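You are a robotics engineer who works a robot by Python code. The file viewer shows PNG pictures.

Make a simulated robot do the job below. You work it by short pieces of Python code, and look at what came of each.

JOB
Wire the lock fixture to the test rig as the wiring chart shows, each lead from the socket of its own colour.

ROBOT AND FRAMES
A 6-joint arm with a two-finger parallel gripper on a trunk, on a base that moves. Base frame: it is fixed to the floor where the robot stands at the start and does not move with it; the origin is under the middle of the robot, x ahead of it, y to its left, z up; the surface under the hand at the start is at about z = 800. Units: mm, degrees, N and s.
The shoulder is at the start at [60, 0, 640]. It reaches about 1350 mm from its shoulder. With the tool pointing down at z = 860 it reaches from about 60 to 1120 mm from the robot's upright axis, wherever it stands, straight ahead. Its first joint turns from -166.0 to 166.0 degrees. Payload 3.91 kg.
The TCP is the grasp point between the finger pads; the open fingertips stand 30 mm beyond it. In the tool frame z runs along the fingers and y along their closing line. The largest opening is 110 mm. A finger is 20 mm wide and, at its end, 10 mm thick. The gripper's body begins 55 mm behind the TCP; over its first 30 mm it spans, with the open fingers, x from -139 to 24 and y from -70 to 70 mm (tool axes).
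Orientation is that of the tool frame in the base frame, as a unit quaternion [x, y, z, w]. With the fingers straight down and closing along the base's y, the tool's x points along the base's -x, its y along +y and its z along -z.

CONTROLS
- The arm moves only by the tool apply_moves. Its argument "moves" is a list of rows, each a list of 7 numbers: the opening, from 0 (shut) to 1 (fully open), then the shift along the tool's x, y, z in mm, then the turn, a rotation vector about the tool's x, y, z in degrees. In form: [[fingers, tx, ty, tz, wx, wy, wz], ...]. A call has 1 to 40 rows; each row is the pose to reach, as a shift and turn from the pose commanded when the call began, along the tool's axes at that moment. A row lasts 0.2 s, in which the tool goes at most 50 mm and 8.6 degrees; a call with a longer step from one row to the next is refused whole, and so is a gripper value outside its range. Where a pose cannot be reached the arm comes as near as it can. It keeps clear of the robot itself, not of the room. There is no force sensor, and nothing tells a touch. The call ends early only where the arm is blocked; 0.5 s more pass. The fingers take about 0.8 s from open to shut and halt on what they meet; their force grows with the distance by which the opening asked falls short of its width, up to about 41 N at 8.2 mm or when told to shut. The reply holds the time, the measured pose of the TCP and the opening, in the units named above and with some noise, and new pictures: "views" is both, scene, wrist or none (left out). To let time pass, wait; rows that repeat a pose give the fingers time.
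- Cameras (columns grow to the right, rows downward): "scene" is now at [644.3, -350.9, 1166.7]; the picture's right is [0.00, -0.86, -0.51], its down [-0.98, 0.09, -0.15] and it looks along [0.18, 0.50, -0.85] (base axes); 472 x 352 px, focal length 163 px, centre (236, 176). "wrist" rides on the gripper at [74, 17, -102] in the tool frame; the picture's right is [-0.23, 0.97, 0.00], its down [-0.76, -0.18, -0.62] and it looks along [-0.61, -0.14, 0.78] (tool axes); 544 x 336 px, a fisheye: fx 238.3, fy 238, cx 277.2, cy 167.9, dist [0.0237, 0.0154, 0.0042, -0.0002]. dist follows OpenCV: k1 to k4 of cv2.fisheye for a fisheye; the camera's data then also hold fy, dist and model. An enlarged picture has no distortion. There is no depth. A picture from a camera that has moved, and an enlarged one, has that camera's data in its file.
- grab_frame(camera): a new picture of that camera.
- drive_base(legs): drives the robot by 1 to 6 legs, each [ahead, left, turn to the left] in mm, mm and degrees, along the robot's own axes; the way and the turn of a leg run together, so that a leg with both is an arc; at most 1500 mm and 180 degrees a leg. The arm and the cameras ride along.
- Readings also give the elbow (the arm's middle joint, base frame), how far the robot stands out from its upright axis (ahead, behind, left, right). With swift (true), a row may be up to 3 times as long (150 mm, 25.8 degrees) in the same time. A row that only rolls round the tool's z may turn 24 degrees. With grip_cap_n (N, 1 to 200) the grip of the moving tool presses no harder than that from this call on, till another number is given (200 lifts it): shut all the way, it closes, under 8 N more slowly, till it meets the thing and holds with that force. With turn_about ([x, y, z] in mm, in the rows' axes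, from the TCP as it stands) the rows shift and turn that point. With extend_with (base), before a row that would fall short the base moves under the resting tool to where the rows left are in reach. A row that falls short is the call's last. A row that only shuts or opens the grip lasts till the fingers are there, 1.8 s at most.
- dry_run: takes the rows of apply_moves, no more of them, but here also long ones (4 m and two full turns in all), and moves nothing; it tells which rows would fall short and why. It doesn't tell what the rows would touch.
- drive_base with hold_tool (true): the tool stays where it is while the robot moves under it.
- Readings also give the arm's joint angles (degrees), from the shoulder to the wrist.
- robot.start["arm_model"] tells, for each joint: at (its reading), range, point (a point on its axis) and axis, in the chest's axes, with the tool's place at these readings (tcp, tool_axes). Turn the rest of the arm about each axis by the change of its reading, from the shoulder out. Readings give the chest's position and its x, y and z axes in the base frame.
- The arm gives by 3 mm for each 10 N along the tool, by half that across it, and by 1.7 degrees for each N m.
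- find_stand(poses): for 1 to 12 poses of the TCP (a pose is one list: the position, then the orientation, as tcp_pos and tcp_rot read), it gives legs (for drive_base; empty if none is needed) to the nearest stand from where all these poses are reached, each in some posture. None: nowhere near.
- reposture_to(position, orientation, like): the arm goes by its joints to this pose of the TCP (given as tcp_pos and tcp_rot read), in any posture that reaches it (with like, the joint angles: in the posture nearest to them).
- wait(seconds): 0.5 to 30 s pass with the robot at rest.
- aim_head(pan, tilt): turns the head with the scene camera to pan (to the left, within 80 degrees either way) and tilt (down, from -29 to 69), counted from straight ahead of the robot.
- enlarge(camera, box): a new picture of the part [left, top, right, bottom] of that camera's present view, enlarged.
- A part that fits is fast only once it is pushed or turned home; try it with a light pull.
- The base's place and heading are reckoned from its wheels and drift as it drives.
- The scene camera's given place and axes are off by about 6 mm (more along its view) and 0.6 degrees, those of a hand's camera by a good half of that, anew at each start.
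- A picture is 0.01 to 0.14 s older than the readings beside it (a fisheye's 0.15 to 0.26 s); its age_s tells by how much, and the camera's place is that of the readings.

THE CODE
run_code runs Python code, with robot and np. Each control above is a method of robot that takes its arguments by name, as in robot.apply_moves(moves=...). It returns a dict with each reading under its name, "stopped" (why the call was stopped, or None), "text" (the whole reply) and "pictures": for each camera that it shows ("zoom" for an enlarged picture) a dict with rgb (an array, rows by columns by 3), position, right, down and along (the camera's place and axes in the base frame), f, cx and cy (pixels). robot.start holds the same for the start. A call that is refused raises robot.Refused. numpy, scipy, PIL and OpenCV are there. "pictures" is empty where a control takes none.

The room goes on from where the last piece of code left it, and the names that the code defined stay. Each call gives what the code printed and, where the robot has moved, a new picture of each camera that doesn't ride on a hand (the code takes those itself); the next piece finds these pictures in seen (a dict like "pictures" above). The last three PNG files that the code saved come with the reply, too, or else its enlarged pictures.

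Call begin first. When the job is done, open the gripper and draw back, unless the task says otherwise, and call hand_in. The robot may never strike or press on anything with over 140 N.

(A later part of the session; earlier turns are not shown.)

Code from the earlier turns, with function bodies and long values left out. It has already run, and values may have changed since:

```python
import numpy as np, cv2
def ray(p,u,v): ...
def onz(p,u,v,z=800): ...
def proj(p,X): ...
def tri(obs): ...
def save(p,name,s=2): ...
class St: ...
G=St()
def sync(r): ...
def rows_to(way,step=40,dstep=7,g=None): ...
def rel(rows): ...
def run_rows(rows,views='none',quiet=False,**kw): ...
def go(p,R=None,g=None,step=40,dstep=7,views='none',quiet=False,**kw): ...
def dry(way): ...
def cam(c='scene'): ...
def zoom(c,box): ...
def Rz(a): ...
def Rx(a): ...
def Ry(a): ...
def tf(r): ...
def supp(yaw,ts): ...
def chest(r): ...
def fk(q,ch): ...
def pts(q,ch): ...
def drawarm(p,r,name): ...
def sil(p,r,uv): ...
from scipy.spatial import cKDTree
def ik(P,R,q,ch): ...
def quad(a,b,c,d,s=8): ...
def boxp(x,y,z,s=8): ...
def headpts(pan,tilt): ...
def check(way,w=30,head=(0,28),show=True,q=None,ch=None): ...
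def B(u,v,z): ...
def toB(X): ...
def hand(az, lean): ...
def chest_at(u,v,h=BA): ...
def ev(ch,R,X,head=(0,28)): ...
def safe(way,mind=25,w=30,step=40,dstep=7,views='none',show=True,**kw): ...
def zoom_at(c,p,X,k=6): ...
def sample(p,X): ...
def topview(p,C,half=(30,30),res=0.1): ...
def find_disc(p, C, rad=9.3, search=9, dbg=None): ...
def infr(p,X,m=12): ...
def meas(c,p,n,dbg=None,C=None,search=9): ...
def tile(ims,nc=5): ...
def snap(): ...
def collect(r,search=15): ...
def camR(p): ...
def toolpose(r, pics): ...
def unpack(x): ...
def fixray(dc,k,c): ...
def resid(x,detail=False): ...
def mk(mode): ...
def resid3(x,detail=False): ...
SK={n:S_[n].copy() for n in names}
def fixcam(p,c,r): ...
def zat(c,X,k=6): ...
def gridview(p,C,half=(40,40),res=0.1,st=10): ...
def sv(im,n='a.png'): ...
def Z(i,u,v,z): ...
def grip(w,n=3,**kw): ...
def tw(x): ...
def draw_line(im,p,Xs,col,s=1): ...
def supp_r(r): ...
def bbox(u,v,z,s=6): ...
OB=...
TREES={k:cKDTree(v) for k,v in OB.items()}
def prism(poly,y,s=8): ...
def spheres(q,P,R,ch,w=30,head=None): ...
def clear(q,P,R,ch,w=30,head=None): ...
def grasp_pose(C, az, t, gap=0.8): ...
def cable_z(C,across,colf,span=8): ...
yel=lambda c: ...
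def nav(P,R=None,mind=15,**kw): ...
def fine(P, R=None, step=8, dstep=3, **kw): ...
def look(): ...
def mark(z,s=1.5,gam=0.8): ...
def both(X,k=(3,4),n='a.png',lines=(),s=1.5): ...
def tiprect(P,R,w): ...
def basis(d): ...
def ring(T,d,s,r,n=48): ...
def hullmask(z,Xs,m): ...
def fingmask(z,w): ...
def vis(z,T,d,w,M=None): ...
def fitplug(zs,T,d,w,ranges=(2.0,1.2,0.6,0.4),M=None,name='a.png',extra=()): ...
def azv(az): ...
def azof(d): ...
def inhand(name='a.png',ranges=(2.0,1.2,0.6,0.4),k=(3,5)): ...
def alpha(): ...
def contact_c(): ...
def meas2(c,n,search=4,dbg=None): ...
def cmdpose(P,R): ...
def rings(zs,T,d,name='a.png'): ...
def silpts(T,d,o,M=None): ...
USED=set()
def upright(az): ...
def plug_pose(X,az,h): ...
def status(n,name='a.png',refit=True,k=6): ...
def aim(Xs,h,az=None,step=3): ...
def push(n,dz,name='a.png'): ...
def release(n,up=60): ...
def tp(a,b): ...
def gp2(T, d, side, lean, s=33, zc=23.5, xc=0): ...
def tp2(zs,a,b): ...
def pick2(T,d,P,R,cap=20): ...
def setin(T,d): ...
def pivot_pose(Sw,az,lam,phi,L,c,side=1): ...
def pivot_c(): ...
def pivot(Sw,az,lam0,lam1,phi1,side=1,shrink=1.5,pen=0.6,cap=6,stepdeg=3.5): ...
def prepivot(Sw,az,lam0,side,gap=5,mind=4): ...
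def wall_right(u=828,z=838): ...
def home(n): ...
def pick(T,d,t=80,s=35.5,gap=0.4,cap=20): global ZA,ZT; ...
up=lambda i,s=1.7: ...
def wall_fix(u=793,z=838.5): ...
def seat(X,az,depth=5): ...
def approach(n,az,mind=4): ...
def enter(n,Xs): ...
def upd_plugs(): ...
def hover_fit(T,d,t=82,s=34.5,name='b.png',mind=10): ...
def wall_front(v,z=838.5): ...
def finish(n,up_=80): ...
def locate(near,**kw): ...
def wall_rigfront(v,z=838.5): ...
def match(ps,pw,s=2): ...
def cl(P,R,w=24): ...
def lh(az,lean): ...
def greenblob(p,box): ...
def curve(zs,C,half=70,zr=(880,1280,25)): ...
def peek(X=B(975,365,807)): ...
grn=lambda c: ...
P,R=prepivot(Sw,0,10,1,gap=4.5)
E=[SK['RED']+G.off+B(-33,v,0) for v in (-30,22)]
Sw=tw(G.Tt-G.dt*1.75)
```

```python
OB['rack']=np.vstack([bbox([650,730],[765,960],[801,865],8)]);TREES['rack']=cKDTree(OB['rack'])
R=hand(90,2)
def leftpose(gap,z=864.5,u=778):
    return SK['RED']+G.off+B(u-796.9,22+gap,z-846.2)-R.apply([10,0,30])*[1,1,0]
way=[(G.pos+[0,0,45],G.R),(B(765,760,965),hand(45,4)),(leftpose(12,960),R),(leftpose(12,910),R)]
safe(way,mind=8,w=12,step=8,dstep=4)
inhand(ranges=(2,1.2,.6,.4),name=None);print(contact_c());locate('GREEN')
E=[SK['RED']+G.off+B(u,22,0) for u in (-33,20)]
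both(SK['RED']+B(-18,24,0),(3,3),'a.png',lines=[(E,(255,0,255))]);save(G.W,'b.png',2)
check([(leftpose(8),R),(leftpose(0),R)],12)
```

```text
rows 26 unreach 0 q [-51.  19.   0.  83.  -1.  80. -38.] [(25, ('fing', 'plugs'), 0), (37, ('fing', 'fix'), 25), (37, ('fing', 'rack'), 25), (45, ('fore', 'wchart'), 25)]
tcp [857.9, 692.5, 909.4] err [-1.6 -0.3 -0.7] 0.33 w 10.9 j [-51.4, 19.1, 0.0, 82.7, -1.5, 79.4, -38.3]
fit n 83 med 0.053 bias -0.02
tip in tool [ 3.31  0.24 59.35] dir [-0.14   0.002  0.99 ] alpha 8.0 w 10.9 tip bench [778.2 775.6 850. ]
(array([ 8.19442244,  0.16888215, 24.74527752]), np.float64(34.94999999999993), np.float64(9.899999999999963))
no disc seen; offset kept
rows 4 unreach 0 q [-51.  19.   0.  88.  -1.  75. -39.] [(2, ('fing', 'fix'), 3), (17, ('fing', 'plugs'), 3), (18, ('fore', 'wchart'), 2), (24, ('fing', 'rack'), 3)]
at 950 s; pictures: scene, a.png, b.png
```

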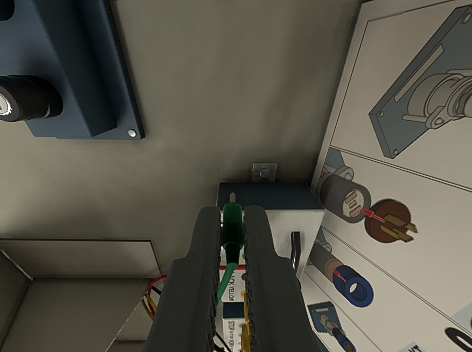

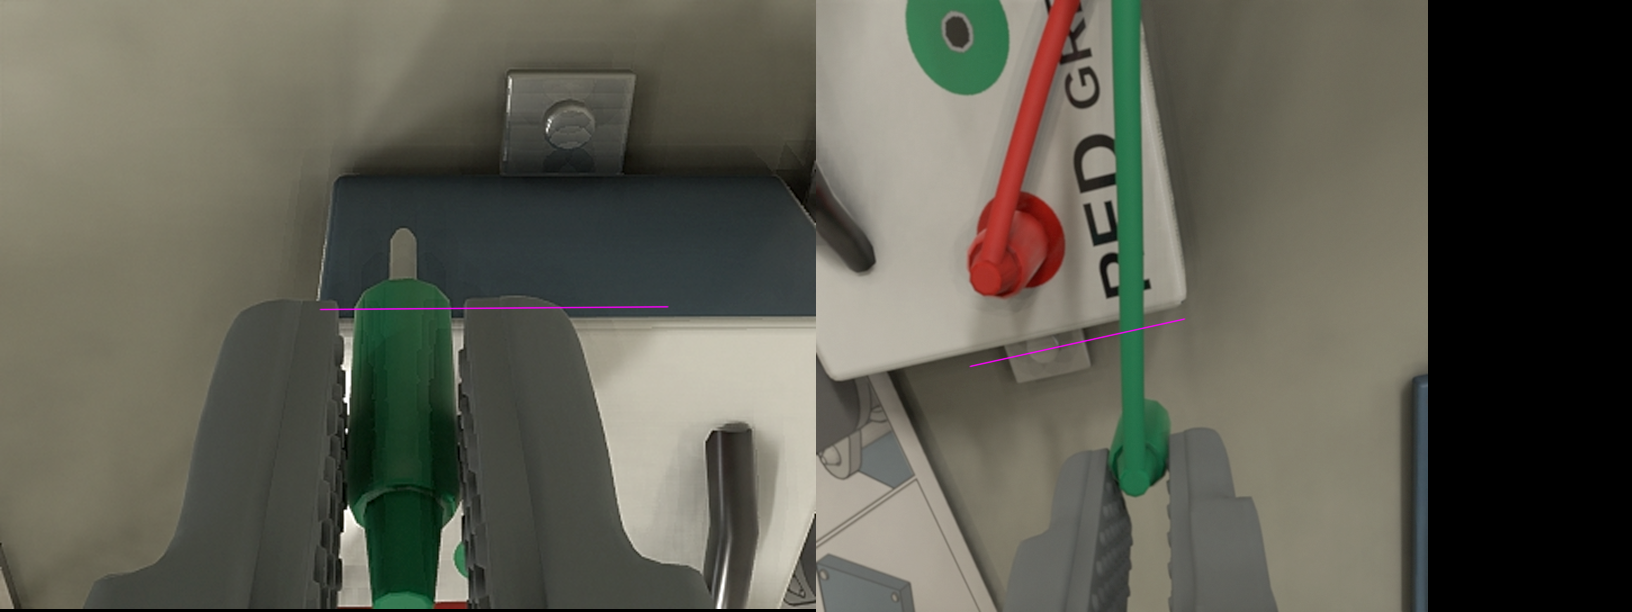

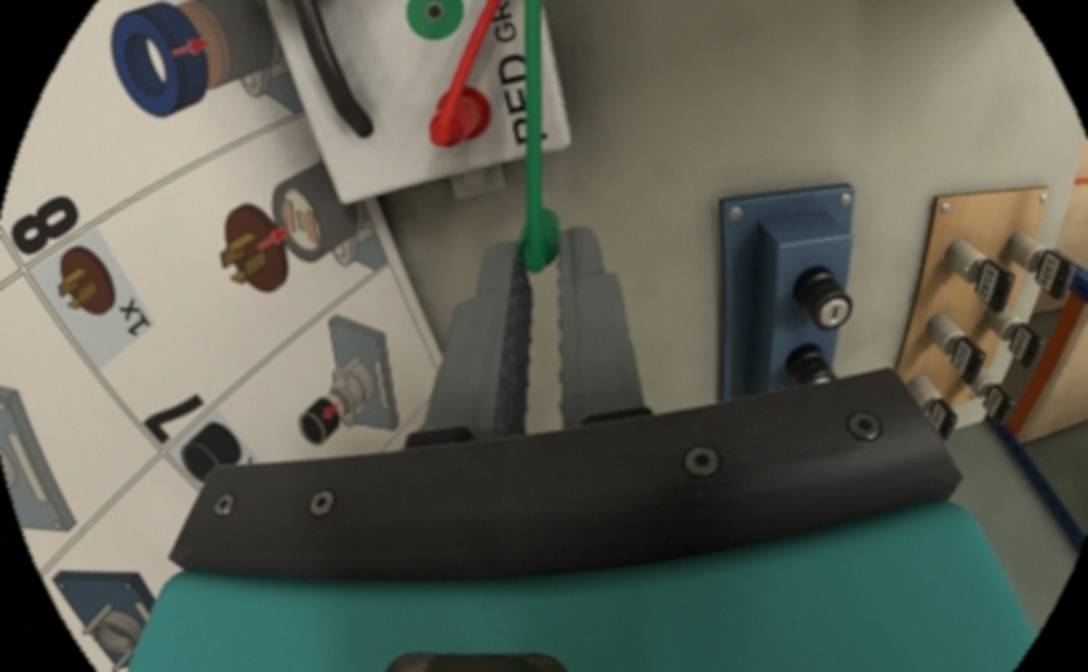

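```python
G.off=G.off+B(0,-2.2,0)
safe([(leftpose(9,885,783),R),(leftpose(9,866,783),R)],mind=5,w=12,step=5)
look();fine(leftpose(6,866,783),R,step=2)
grip(0,2,grip_cap_n=5)
for k in range(5):
    go(G.pos-azv(90)*(2.0 if k<2 else 1.3),step=1,quiet=True)
    inhand(ranges=(2,1.2,.6,.4));c=contact_c();print(k,'tcp',toB(G.P).round(1),'lag',toB(G.P-G.pos).round(1),'contact',c[0].round(1),round(c[2],1))
    if c[0][0]<5.6: break
```

```text
rows 3 unreach 0 q [-51.  20.   0.  86.  -1.  75. -39.] [(8, ('fing', 'fix'), 2), (20, ('fore', 'wchart'), 2), (24, ('fing', 'plugs'), 2), (29, ('fing', 'rack'), 2)]
tcp [861.4, 686.5, 865.2] err [-2.5 -0.6 -0.9] 0.46 w 10.9 j [-50.9, 19.6, 0.0, 86.6, -1.6, 75.0, -38.7]
tcp [864.4, 684.3, 866.3] err [-1.7 -0.5 -0.8] 0.27 w 10.9 j [-50.6, 19.8, 0.0, 86.3, -1.1, 75.5, -38.6]
grip 10.9 None
fit n 80 med 0.063 bias 0.06
tip in tool [ 4.06  0.26 60.1 ] dir [-0.118  0.005  0.993] alpha 6.8 w 10.9 tip bench [786.  765.8 806.6]
0 tcp [786.5 772.1 866.5] lag [-0.5 -0.2 -0.6] contact [ 8.2  0.1 25. ] 9.2
fit n 84 med 0.068 bias 0.06
tip in tool [ 3.9   0.23 59.92] dir [-0.123  0.004  0.992] alpha 7.1 w 10.9 tip bench [786.4 765.8 806.4]
1 tcp [786.9 771.6 866.2] lag [-0.2  1.3 -0.9] contact [ 8.2  0.1 25. ] 9.4
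fit n 88 med 0.067 bias 0.06
tip in tool [ 4.09  0.25 59.92] dir [-0.118  0.004  0.993] alpha 6.8 w 10.9 tip bench [784.7 765.7 805.8]
2 tcp [785.2 771.4 865.6] lag [-1.9  2.4 -1.5] contact [ 8.3  0.1 25. ] 9.4
fit n 85 med 0.078 bias 0.06
tip in tool [ 5.29  0.21 59.74] dir [-0.077  0.001  0.997] alpha 4.4 w 10.9 tip bench [784.6 764.5 806.7]
3 tcp [785.2 771.4 866.3] lag [-1.9  3.7 -0.8] contact [ 8.   0.2 24.8] 9.7
fit n 78 med 0.055 bias -0.02
tip in tool [ 4.88  0.14 58.95] dir [-0.068 -0.001  0.998] alpha 3.9 w 11.0 tip bench [784.9 762.9 808.3]
4 tcp [785.3 769.1 867.1] lag [-1.7  2.7 -0. ] contact [ 7.2  0.2 24.4] 10.5
at 958 s; pictures: scene, a.png
```

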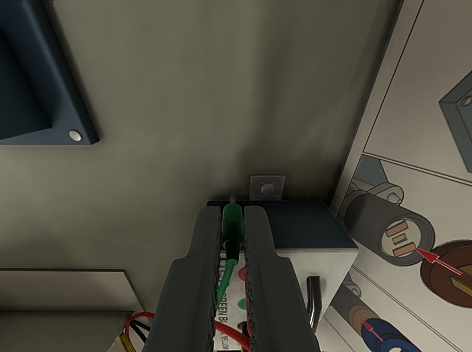

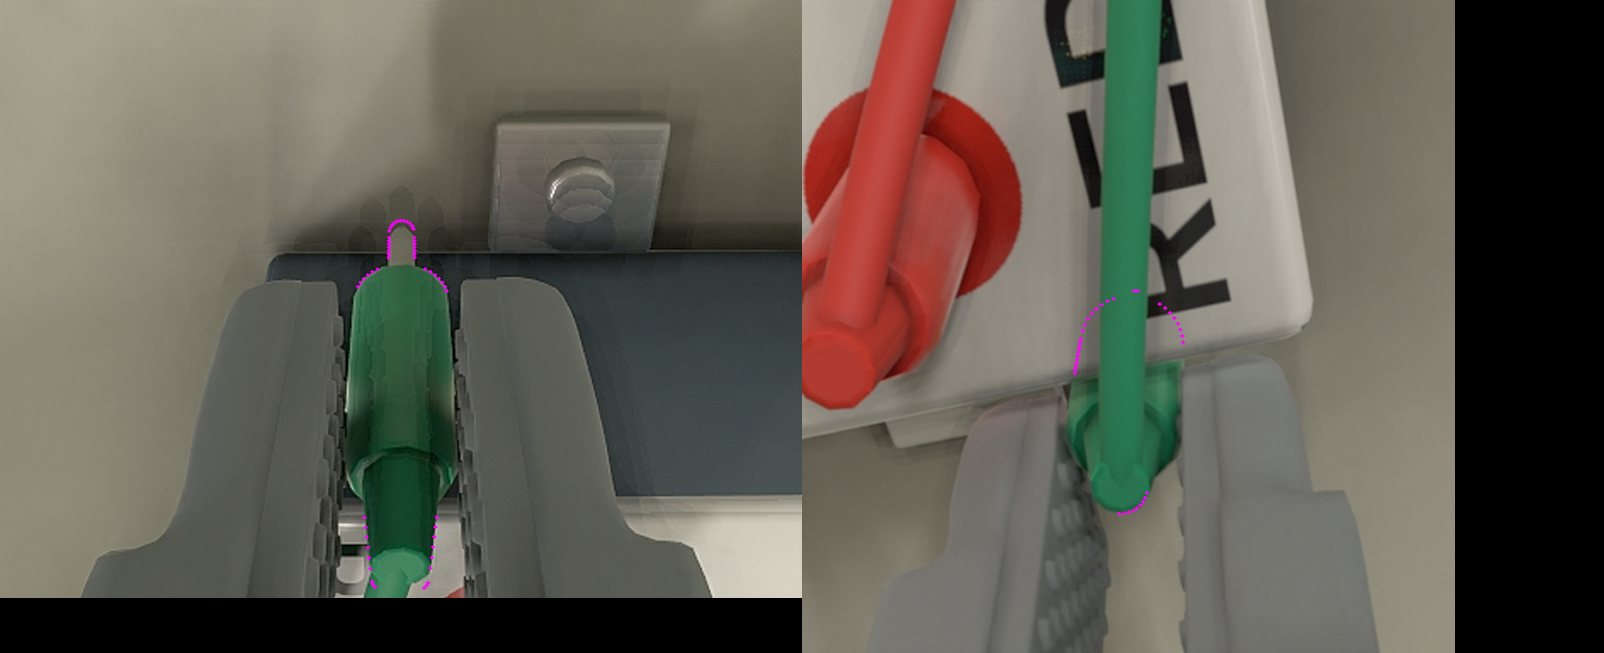

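```python
go(G.pos-azv(90)*1.2,step=1)
look();print(toB(G.P))
go(G.pos+azv(90)*11,step=2,quiet=True)
grip(0,2,grip_cap_n=20)
go(G.pos+[0,0,60],step=6)
G.Tt=G.Tt+[-2,0,0]
inhand(ranges=(3,2,1.2,.6,.4),name=None);print(contact_c());rings(G.zs,tw(G.Tt),G.Rm.apply(G.dt),'b.png')
nav(B(797,745,965),hand(100,2),step=8,mind=8);look();save(G.S,'a.png',2);save(G.W,'c.png',2)
```

```text
tcp [864.5, 679.7, 867.7] err [-0.6  4.   0.6] 0.64 w 10.8 j [-50.2, 19.0, 0.0, 87.2, -0.6, 74.6, -39.2]
[786.05794615 768.89102303 867.8       ]
grip 10.8 None
tcp [864.1, 687.1, 925.7] err [-2.2  0.5 -1.4] 0.33 w 10.8 j [-50.7, 19.0, 0.0, 81.0, -1.1, 81.5, -38.7]
fit n 99 med 0.071 bias -0.06
tip in tool [ 4.66  0.21 59.84] dir [-0.026  0.     1.   ] alpha 1.5 w 10.8 tip bench [784.5 769.5 866.1]
(array([ 5.55903622,  0.20081338, 24.79727028]), np.float64(35.04999999999993), np.float64(9.699999999999967))
rows 3 unreach 0 q [-48.  17.   0.  80.  -1.  84. -51.] [(31, ('fing', 'plugs'), 0), (50, ('upper', 'wchart'), 0), (55, ('fing', 'fix'), 0), (66, ('fore', 'wchart'), 0)]
tcp [870.5, 654.7, 964.7] err [-2.3  0.1 -0.3] 0.22 w 10.8 j [-48.7, 16.9, 0.0, 80.1, -1.5, 84.1, -51.0]
at 966 s; pictures: scene, b.png, a.png, c.png
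```

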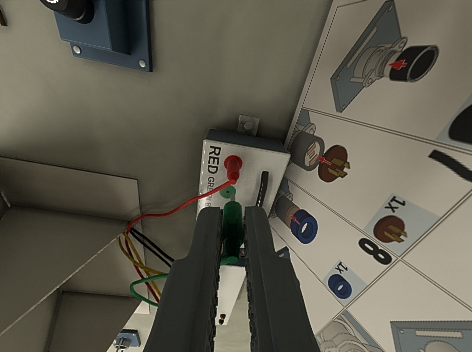

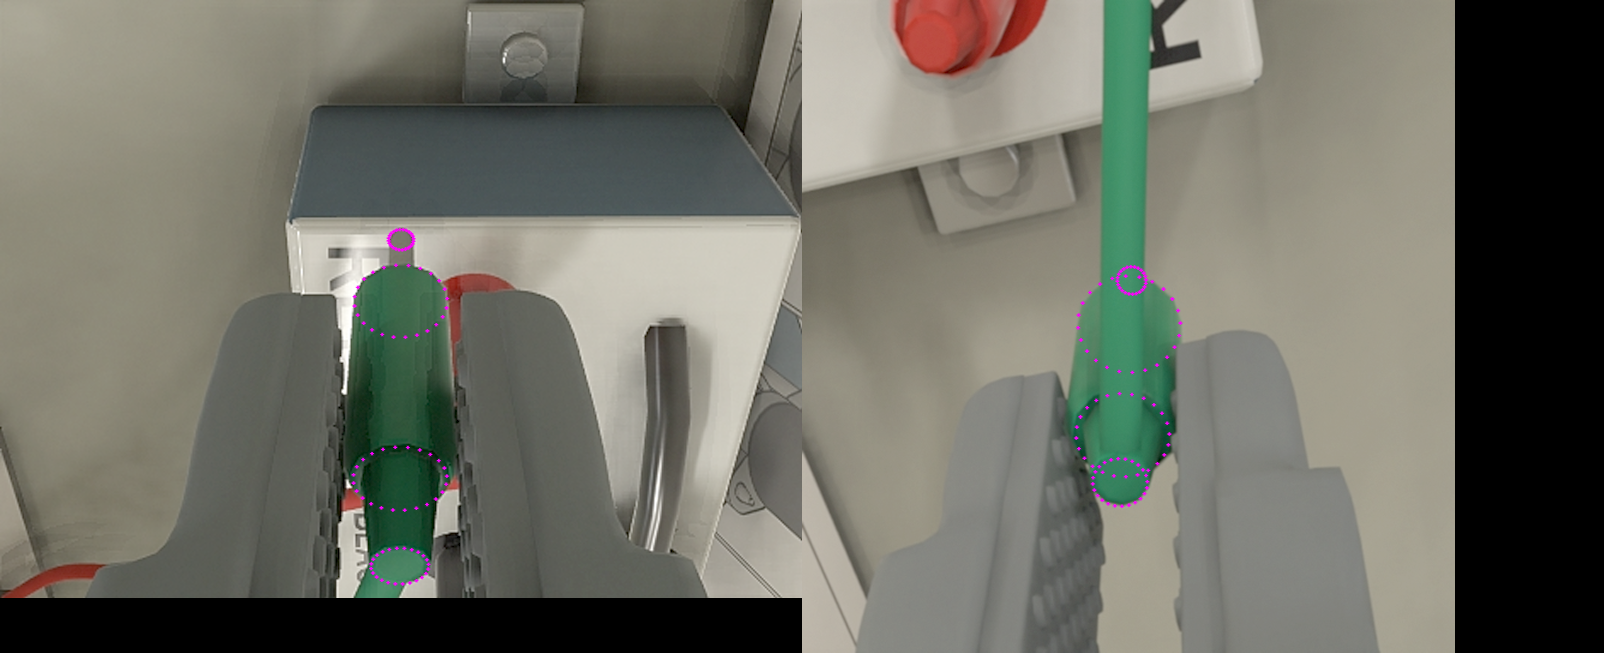

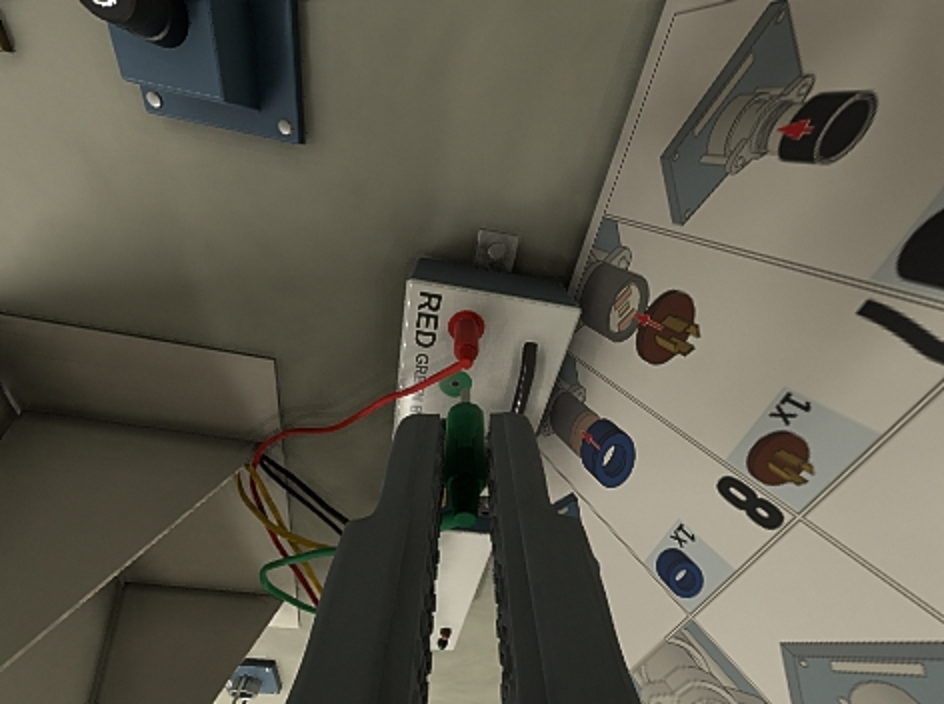

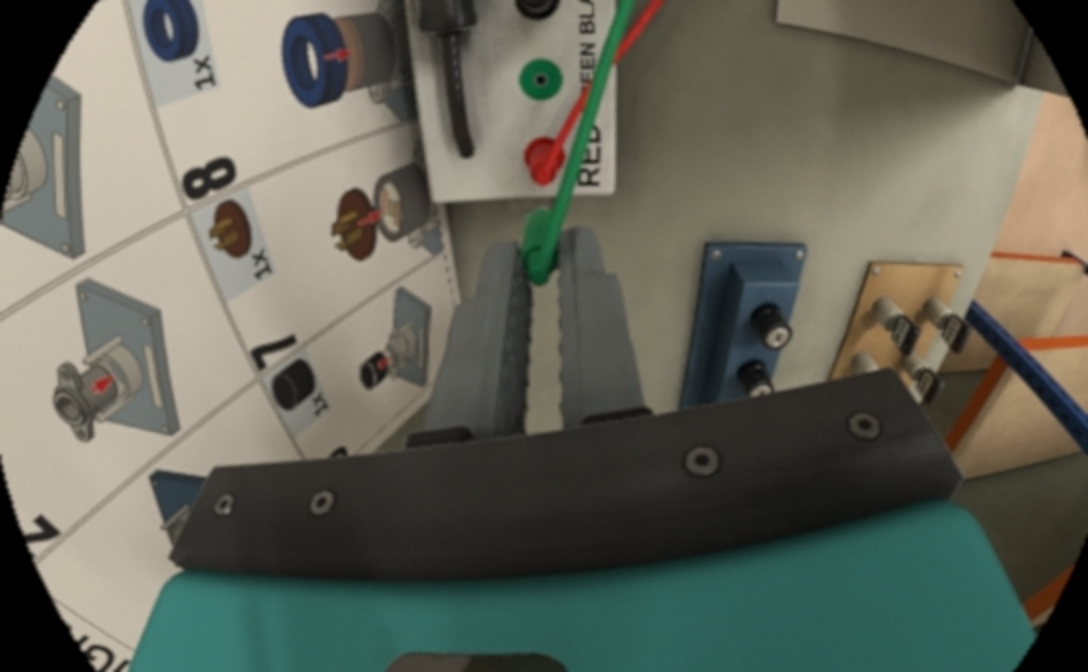

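```python
G.off=np.zeros(3);locate('GREEN')
rc=match([(464,366),(445,378),(420,389),(395,398),(360,412)],[(543,176),(565,135),(585,97),(620,55),(660,0)]);print(rc)
RC=np.vstack([np.linspace(B(*a[:3]),B(*b[:3]),12) for a,b in zip(rc,rc[1:])]);tr=cKDTree(RC)
for az in (0,30,60,90,105,120,135):
    P,R=plug_pose(SK['GREEN']+G.off,az,-14)
    F=np.vstack([np.vstack([boxp([-10,10],sg*np.array([5.5,5.5+11.5]),[8,30],1.5),boxp([-10,10],sg*np.array([5.5,5.5+18]),[-30,8],1.5)]) for sg in (1,-1)])
    print(az,'red cable',round(tr.query(P+R.apply(F))[0].min()-1.75,1),end=' ');check([(P+[0,0,70],R),(P,R)],16)
```

```text
locate [('GREEN', 's', 75, 9.61), ('GREEN', 'w', 120, 9.58)] off [-0.23 -0.23  0.13] [0. 0. 0.] sd [0.09 0.09 0.35] rms 0.07
[[7.959e+02 7.330e+02 8.807e+02 0.000e+00]
 [7.890e+02 7.220e+02 8.757e+02 1.000e-01]
 [7.775e+02 7.043e+02 8.629e+02 0.000e+00]
 [7.638e+02 6.893e+02 8.541e+02 2.000e-01]
 [7.423e+02 6.637e+02 8.404e+02 1.100e+00]]
0 red cable 4.2 rows 25 unreach 0 q [-45.  15.   0.  91.   1.  75.  45.] [(3, ('fing', 'plugs'), 24), (8, ('fing', 'fix'), 24), (33, ('head', 'ichart'), 24), (46, ('fore', 'wchart'), 24)]
30 red cable 0.1 rows 19 unreach 0 q [-45.  15.   0.  90.   1.  76.  15.] [(2, ('fing', 'plugs'), 18), (9, ('fing', 'fix'), 18), (28, ('head', 'ichart'), 18), (45, ('fore', 'wchart'), 18)]
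60 red cable -0.5 rows 13 unreach 0 q [-46.  15.   0.  90.  -0.  76. -14.] [(7, ('fing', 'plugs'), 12), (8, ('fing', 'fix'), 12), (44, ('fore', 'wchart'), 12), (45, ('head', 'ichart'), 12)]
90 red cable -1.4 rows 7 unreach 0 q [-46.  15.   0.  91.  -1.  75. -43.] [(13, ('fing', 'fix'), 6), (14, ('fing', 'plugs'), 6), (43, ('fore', 'wchart'), 6), (51, ('head', 'plugs'), 6)]
105 red cable -1.3 rows 7 unreach 0 q [-46.  15.   0.  91.  -1.  75. -58.] [(11, ('fing', 'plugs'), 6), (13, ('fing', 'fix'), 6), (42, ('fore', 'wchart'), 6), (51, ('head', 'plugs'), 6)]
120 red cable -1.0 rows 9 unreach 0 q [-46.  14.   0.  91.  -1.  75. -73.] [(6, ('fing', 'plugs'), 8), (14, ('fing', 'fix'), 8), (41, ('fore', 'wchart'), 8), (52, ('head', 'plugs'), 8)]
135 red cable -0.2 rows 12 unreach 0 q [-47.  14.   0.  92.  -1.  74. -88.] [(3, ('fing', 'plugs'), 11), (16, ('fing', 'fix'), 11), (41, ('fore', 'wchart'), 11), (54, ('head', 'plugs'), 11)]
at 966 s; pictures: 1791_zoom.png, 1792_zoom.png
```

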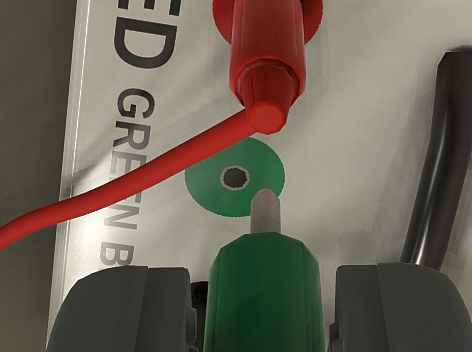

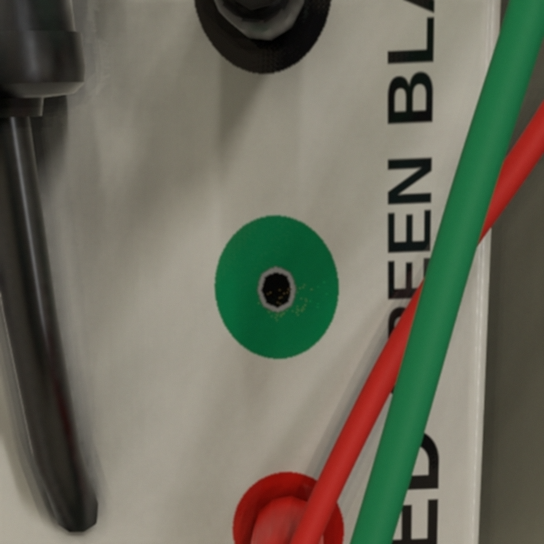

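```python
grip(0,3,grip_cap_n=200)
az=6
P,R=plug_pose(SK['GREEN']+G.off,az,75)
safe([(G.pos+[0,0,15],None),(P,R)],mind=15,w=12,step=8,dstep=5)
inhand(ranges=(1.5,.8,.4),name=None);print(contact_c());locate('GREEN')
Xs=approach('GREEN',az,mind=3);save(G.W,'a.png',2)
```

```text
grip 10.7 None
rows 20 unreach 0 q [-45.  14.   0.  82.   1.  85.  39.] [(53, ('upper', 'wchart'), 0), (64, ('wcam', 'wchart'), 11), (68, ('fing', 'plugs'), 6), (70, ('head', 'ichart'), 16)]
tcp [872.0, 608.1, 979.8] err [-1.5 -0.7 -1.2] 0.2 w 10.7 j [-45.4, 13.7, 0.0, 82.8, 0.9, 84.4, 39.4]
fit n 109 med 0.063 bias -0.02
tip in tool [ 4.58  0.09 59.81] dir [-0.026 -0.001  1.   ] alpha 1.5 w 10.7 tip bench [795.1 698.2 919.9]
(array([ 5.4814803 ,  0.11547377, 24.77659399]), np.float64(35.04999999999993), np.float64(9.699999999999967))
locate [('GREEN', 's', 120, 9.58), ('HORN', 's', 82, 9.58), ('GREEN', 'w', 120, 9.56), ('HORN', 'w', 68, 9.53)] off [ 0.56 -0.46 -0.39] [-0.04  0.   -0.04] sd [0.07 0.07 0.2 ] rms 0.21
rows 3 unreach 0 q [-45.  14.   0.  87.   1.  79.  39.] [(26, ('fing', 'plugs'), 2), (28, ('fing', 'fix'), 2), (48, ('head', 'ichart'), 2), (58, ('upper', 'wchart'), 2)]
tcp [871.5, 609.4, 927.9] err [-2.6  0.8 -1.5] 0.2 w 10.7 j [-45.4, 14.2, 0.0, 87.5, 0.9, 79.2, 39.3]
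rows 1 unreach 0 q [-45.  15.   0.  89.   1.  78.  39.] [(16, ('fing', 'fix'), 0), (19, ('fing', 'plugs'), 0), (40, ('head', 'ichart'), 0), (58, ('fore', 'wchart'), 0)]
tcp [871.9, 607.7, 912.6] err [-2.2 -0.9 -0.8] 0.2 w 10.7 j [-45.4, 14.4, 0.0, 89.0, 0.9, 77.5, 39.2]
fit n 109 med 0.095 bias -0.02
tip in tool [ 4.7   0.17 59.96] dir [-0.024 -0.     1.   ] alpha 1.4 w 10.7 tip bench [794.8 697.7 852.8]
locate [('GREEN', 's', 112, 9.71), ('GREEN', 'w', 90, 9.64), ('HORN', 'w', 77, 9.63)] off [ 0.04 -1.    0.55] [-0.04  0.    0.03] sd [0.14 0.06 0.22] rms 0.11
GREEN tip-socket (u,v,z) [-1.84 -0.66  6.08] tilt [-0.1  -0.03]
tcp [875.5, 608.8, 909.1] err [-0.4 -0.2 -0.8] 0.42 w 10.7 j [-45.3, 14.6, 0.0, 89.0, 0.9, 77.3, 39.1]
fit n 110 med 0.066 bias -0.04
tip in tool [ 4.7   0.09 59.94] dir [-0.025 -0.002  1.   ] alpha 1.4 w 10.7 tip bench [798.3 699.2 849.4]
locate [('GREEN', 's', 103, 9.61), ('GREEN', 'w', 91, 9.59), ('HORN', 'w', 75, 9.54)] off [ 1.45 -0.31  0.38] [-0.04  0.    0.01] sd [0.15 0.13 0.26] rms 0.16
GREEN tip-socket (u,v,z) [0.2  0.15 2.87] tilt [-0.06 -0.12]
at 976 s; pictures: scene, c.png, b.png, a.png
```

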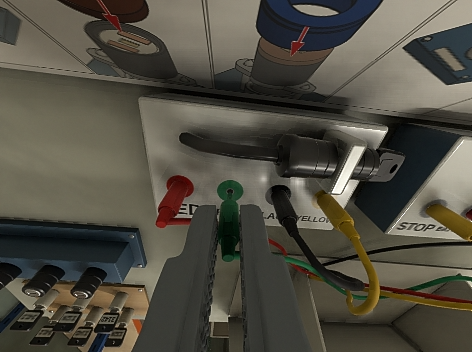

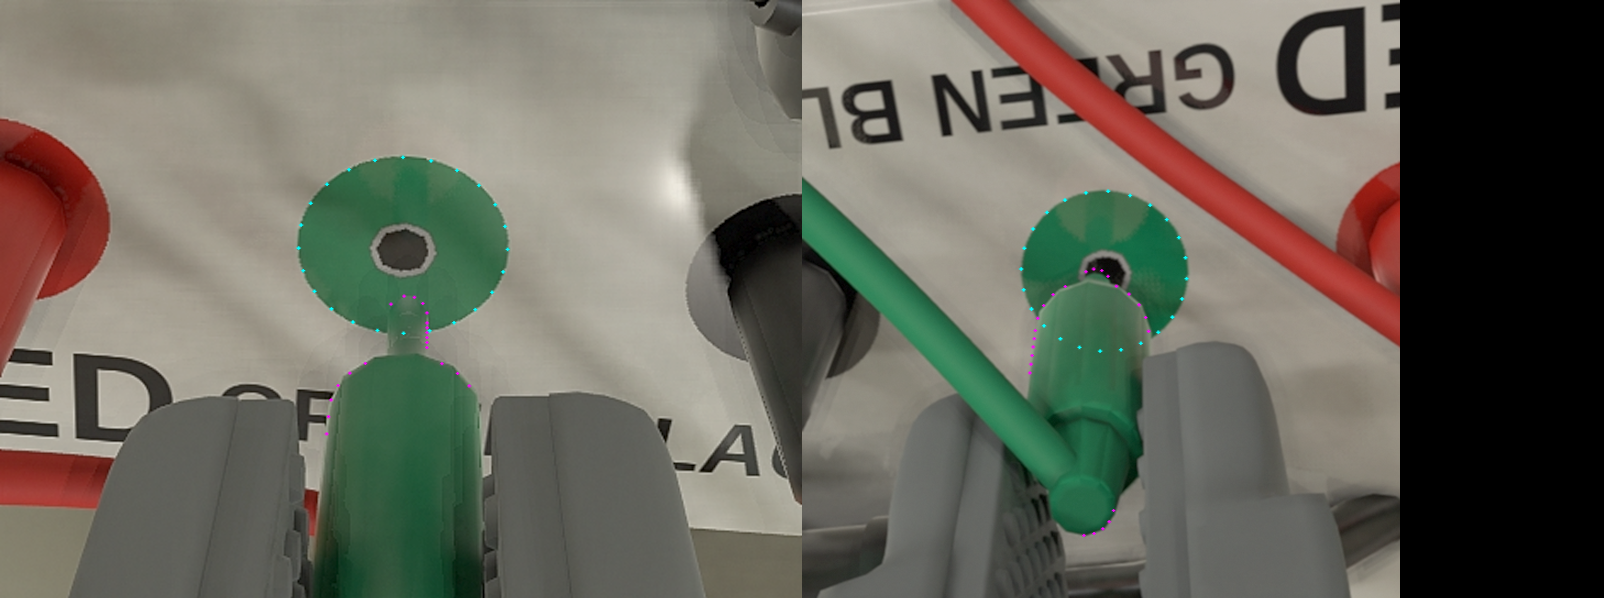

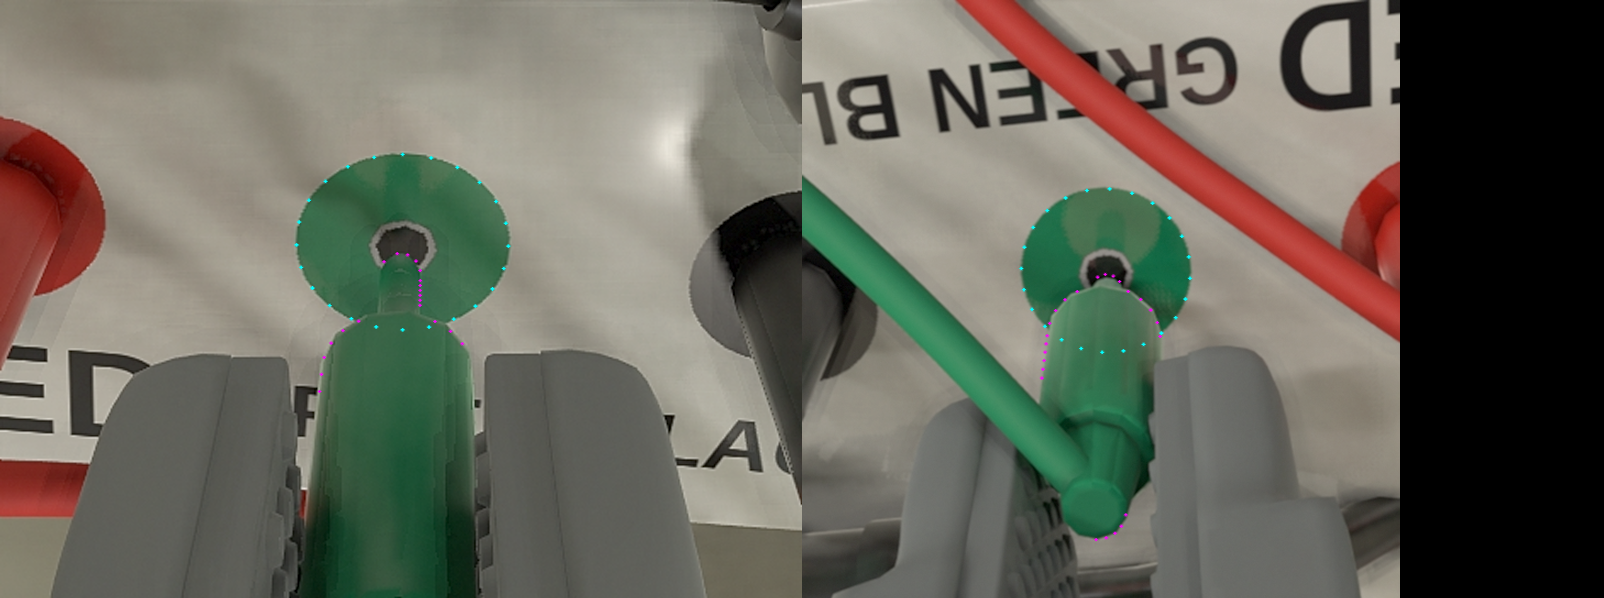

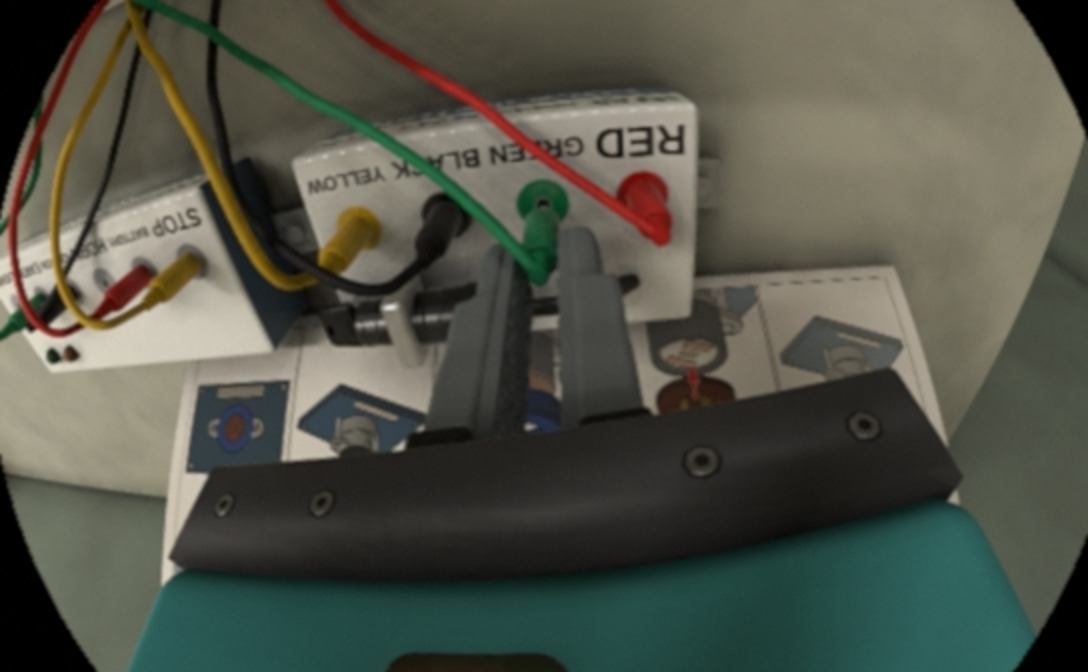

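```python
Xs=enter('GREEN',Xs)
dep=(Xs-tw(G.Tt))[2]
if dep>3.5: home('GREEN')
```

```text
tcp [875.1, 608.5, 902.3] err [-0.6 -0.3  1.3] 0.47 w 10.7 j [-45.3, 14.7, 0.0, 89.6, 0.9, 76.5, 39.1]
fit n 102 med 0.069 bias 0.06
tip in tool [ 4.49  0.14 60.02] dir [-0.029 -0.001  1.   ] alpha 1.7 w 10.7 tip bench [798.3 699.  842.4]
locate [('GREEN', 's', 94, 9.65), ('GREEN', 'w', 89, 9.61), ('HORN', 'w', 74, 9.58)] off [ 1.69 -0.38  0.67] [-0.05  0.01  0.02] sd [0.15 0.13 0.24] rms 0.17
GREEN tip-socket (u,v,z) [ 0.02 -0.02 -4.42] tilt [0.31 0.  ]
tcp [874.7, 608.9, 890.5] err [-1.   0.1  4.5] 0.41 w 10.7 j [-45.3, 15.0, 0.0, 90.4, 1.0, 75.5, 39.0]
fit n 102 med 0.035 bias 0.02
tip in tool [ 4.65  0.31 59.95] dir [-0.025  0.004  1.   ] alpha 1.5 w 10.7 tip bench [797.6 699.6 830.7]
locate [('GREEN', 's', 66, 9.35), ('GREEN', 'w', 78, 9.47), ('HORN', 'w', 74, 9.44)] off [ 1.11  0.06 -1.31] [-0.06  0.01 -0.08] sd [0.15 0.12 0.22] rms 0.17
GREEN tip-socket (u,v,z) [ -0.14   0.16 -14.15] tilt [-0.07  0.31]
tcp [874.7, 608.9, 890.5] err [-1.   0.1  7.5] 0.35 w 10.7 j [-45.2, 15.0, 0.0, 90.4, 1.0, 75.5, 39.0]
fit n 102 med 0.051 bias 0.02
tip in tool [ 4.66  0.31 59.94] dir [-0.025  0.004  1.   ] alpha 1.4 w 10.7 tip bench [797.6 699.7 830.7]
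locate [('GREEN', 's', 64, 9.59), ('GREEN', 'w', 78, 9.61), ('HORN', 'w', 74, 9.55)] off [ 1.1   0.16 -1.3 ] [-0.    0.   -0.08] sd [0.15 0.13 0.22] rms 0.16
GREEN tip-socket (u,v,z) [ -0.16   0.18 -14.15] tilt [-0.1   0.42]
tcp [874.8, 609.0, 890.5] err [-0.9  0.2 -1.3] 0.47 w 10.7 j [-45.3, 15.0, 0.0, 90.4, 1.0, 75.6, 39.0]
fit n 99 med 0.052 bias -0.02
tip in tool [ 4.66  0.29 59.93] dir [-0.025  0.003  1.   ] alpha 1.4 w 10.7 tip bench [797.7 699.5 830.7]
locate [('GREEN', 's', 63, 9.57), ('GREEN', 'w', 78, 9.61), ('HORN', 'w', 73, 9.56)] off [ 1.2   0.06 -1.29] [-0.05  0.01  0.01] sd [0.15 0.13 0.22] rms 0.15
GREEN tip-socket (u,v,z) [ -0.15   0.12 -14.16] tilt [-0.07  0.16]
at 983 s; pictures: scene, b.png, a.png
```

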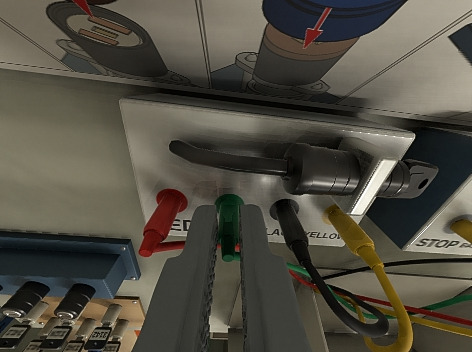

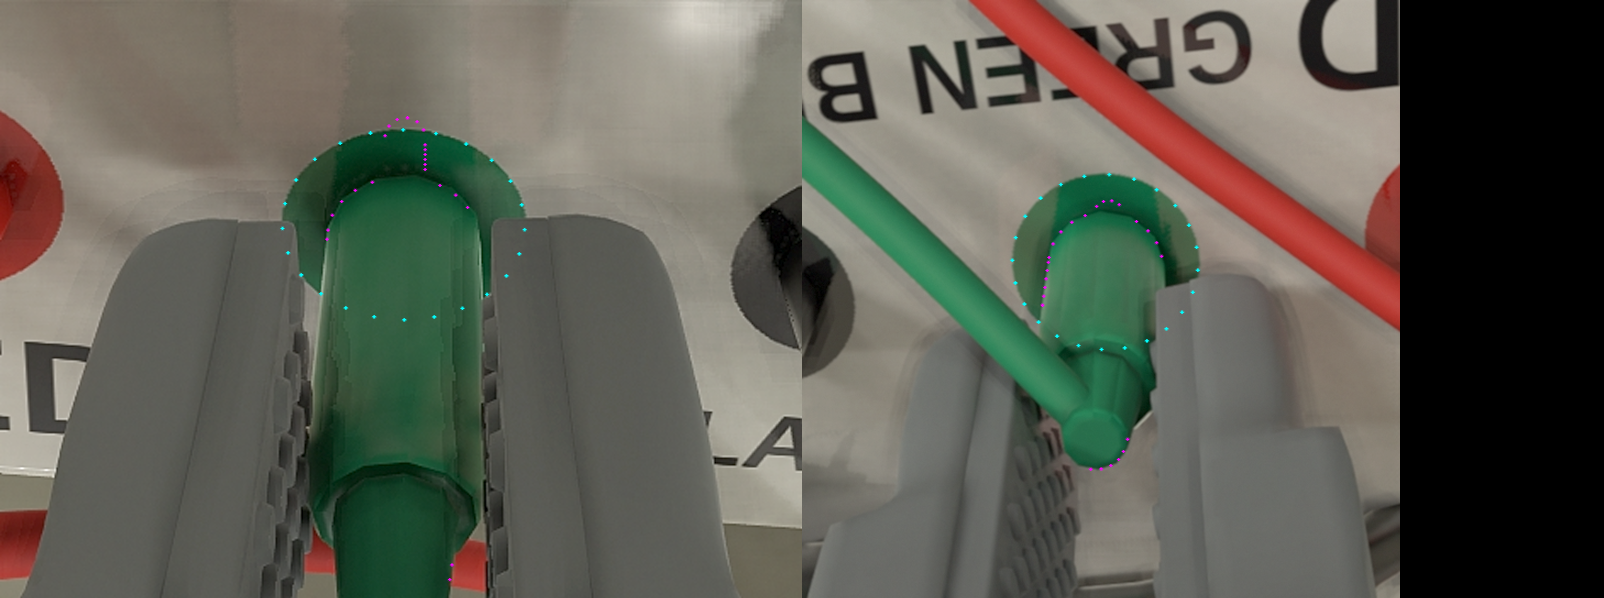

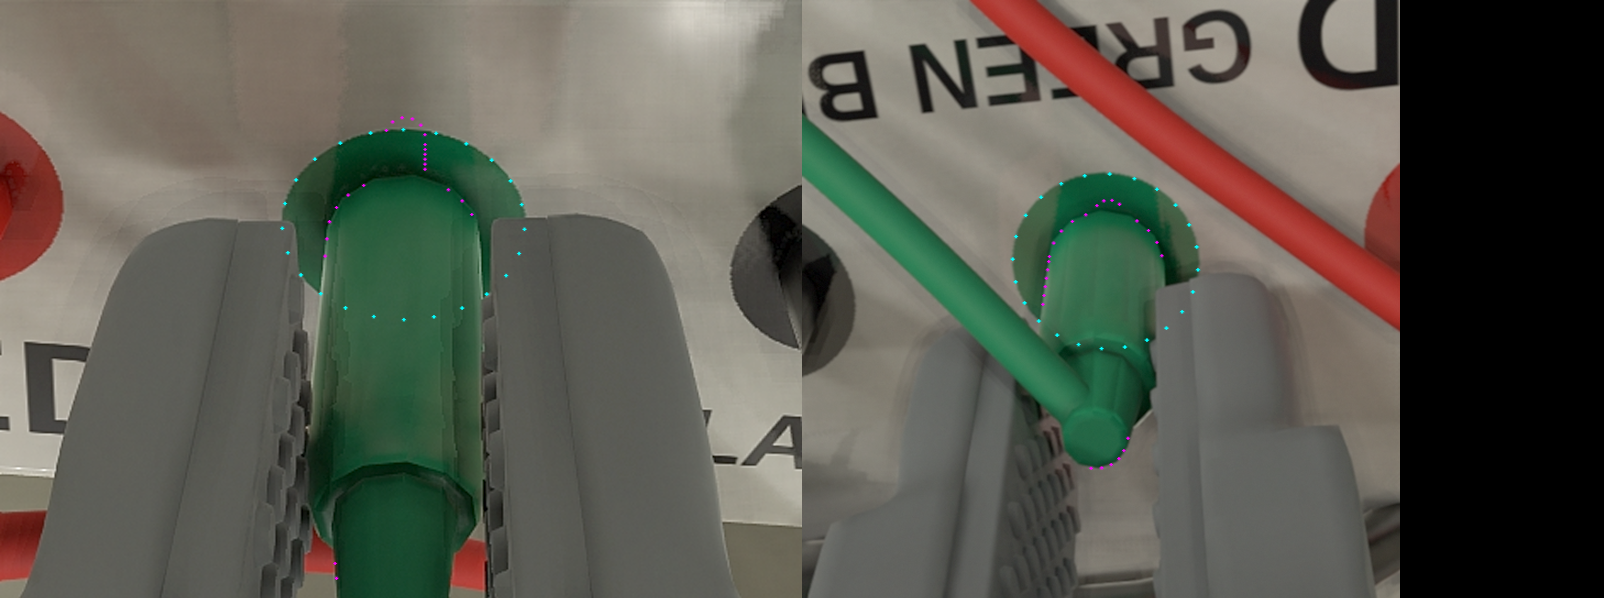

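```python
go(G.pos+[0,0,-3],step=2,quiet=True);go(G.pos+[0,0,1.5],step=2,quiet=True);grip(15.5,4)
back=azv(0)
run_rows(rows_to([(G.pos+[0,0,25]+back*3,None),(G.pos+[0,0,90]+back*10,None)],6));USED.add('GREEN');upd_plugs()
grip(110,4)
nav(B(810,545,1040),hand(0,0),step=25)
look();save(G.S,'a.png',2.6)
sv(tile([mark(zat('scene',B(800,680,850),2.4),1.7),mark(zat('scene',B(800,445,850),1.9),1.7)],2),'b.png')
```

```text
grip 15.5 None
tcp [884.5, 608.0, 980.8] err [-1.2  0.2  0.5] 0.21 w 15.5 j [-44.7, 14.7, 0.0, 81.5, 1.0, 84.7, 39.2]
grip 109.9 None
rows 9 unreach 0 q [-35.   4.   0.  89.   0.  87.  35.] [(60, ('upper', 'wchart'), 0), (67, ('head', 'ichart'), 0), (75, ('fing', 'plugs'), 0), (80, ('fing', 'fix'), 0)]
tcp [861.2, 455.1, 1040.2] err [-2.9  0.8  0.2] 0.62 w 109.9 j [-35.5, 3.9, 0.0, 89.0, 0.3, 87.0, 35.3]
at 992 s; pictures: scene, a.png, b.png
```

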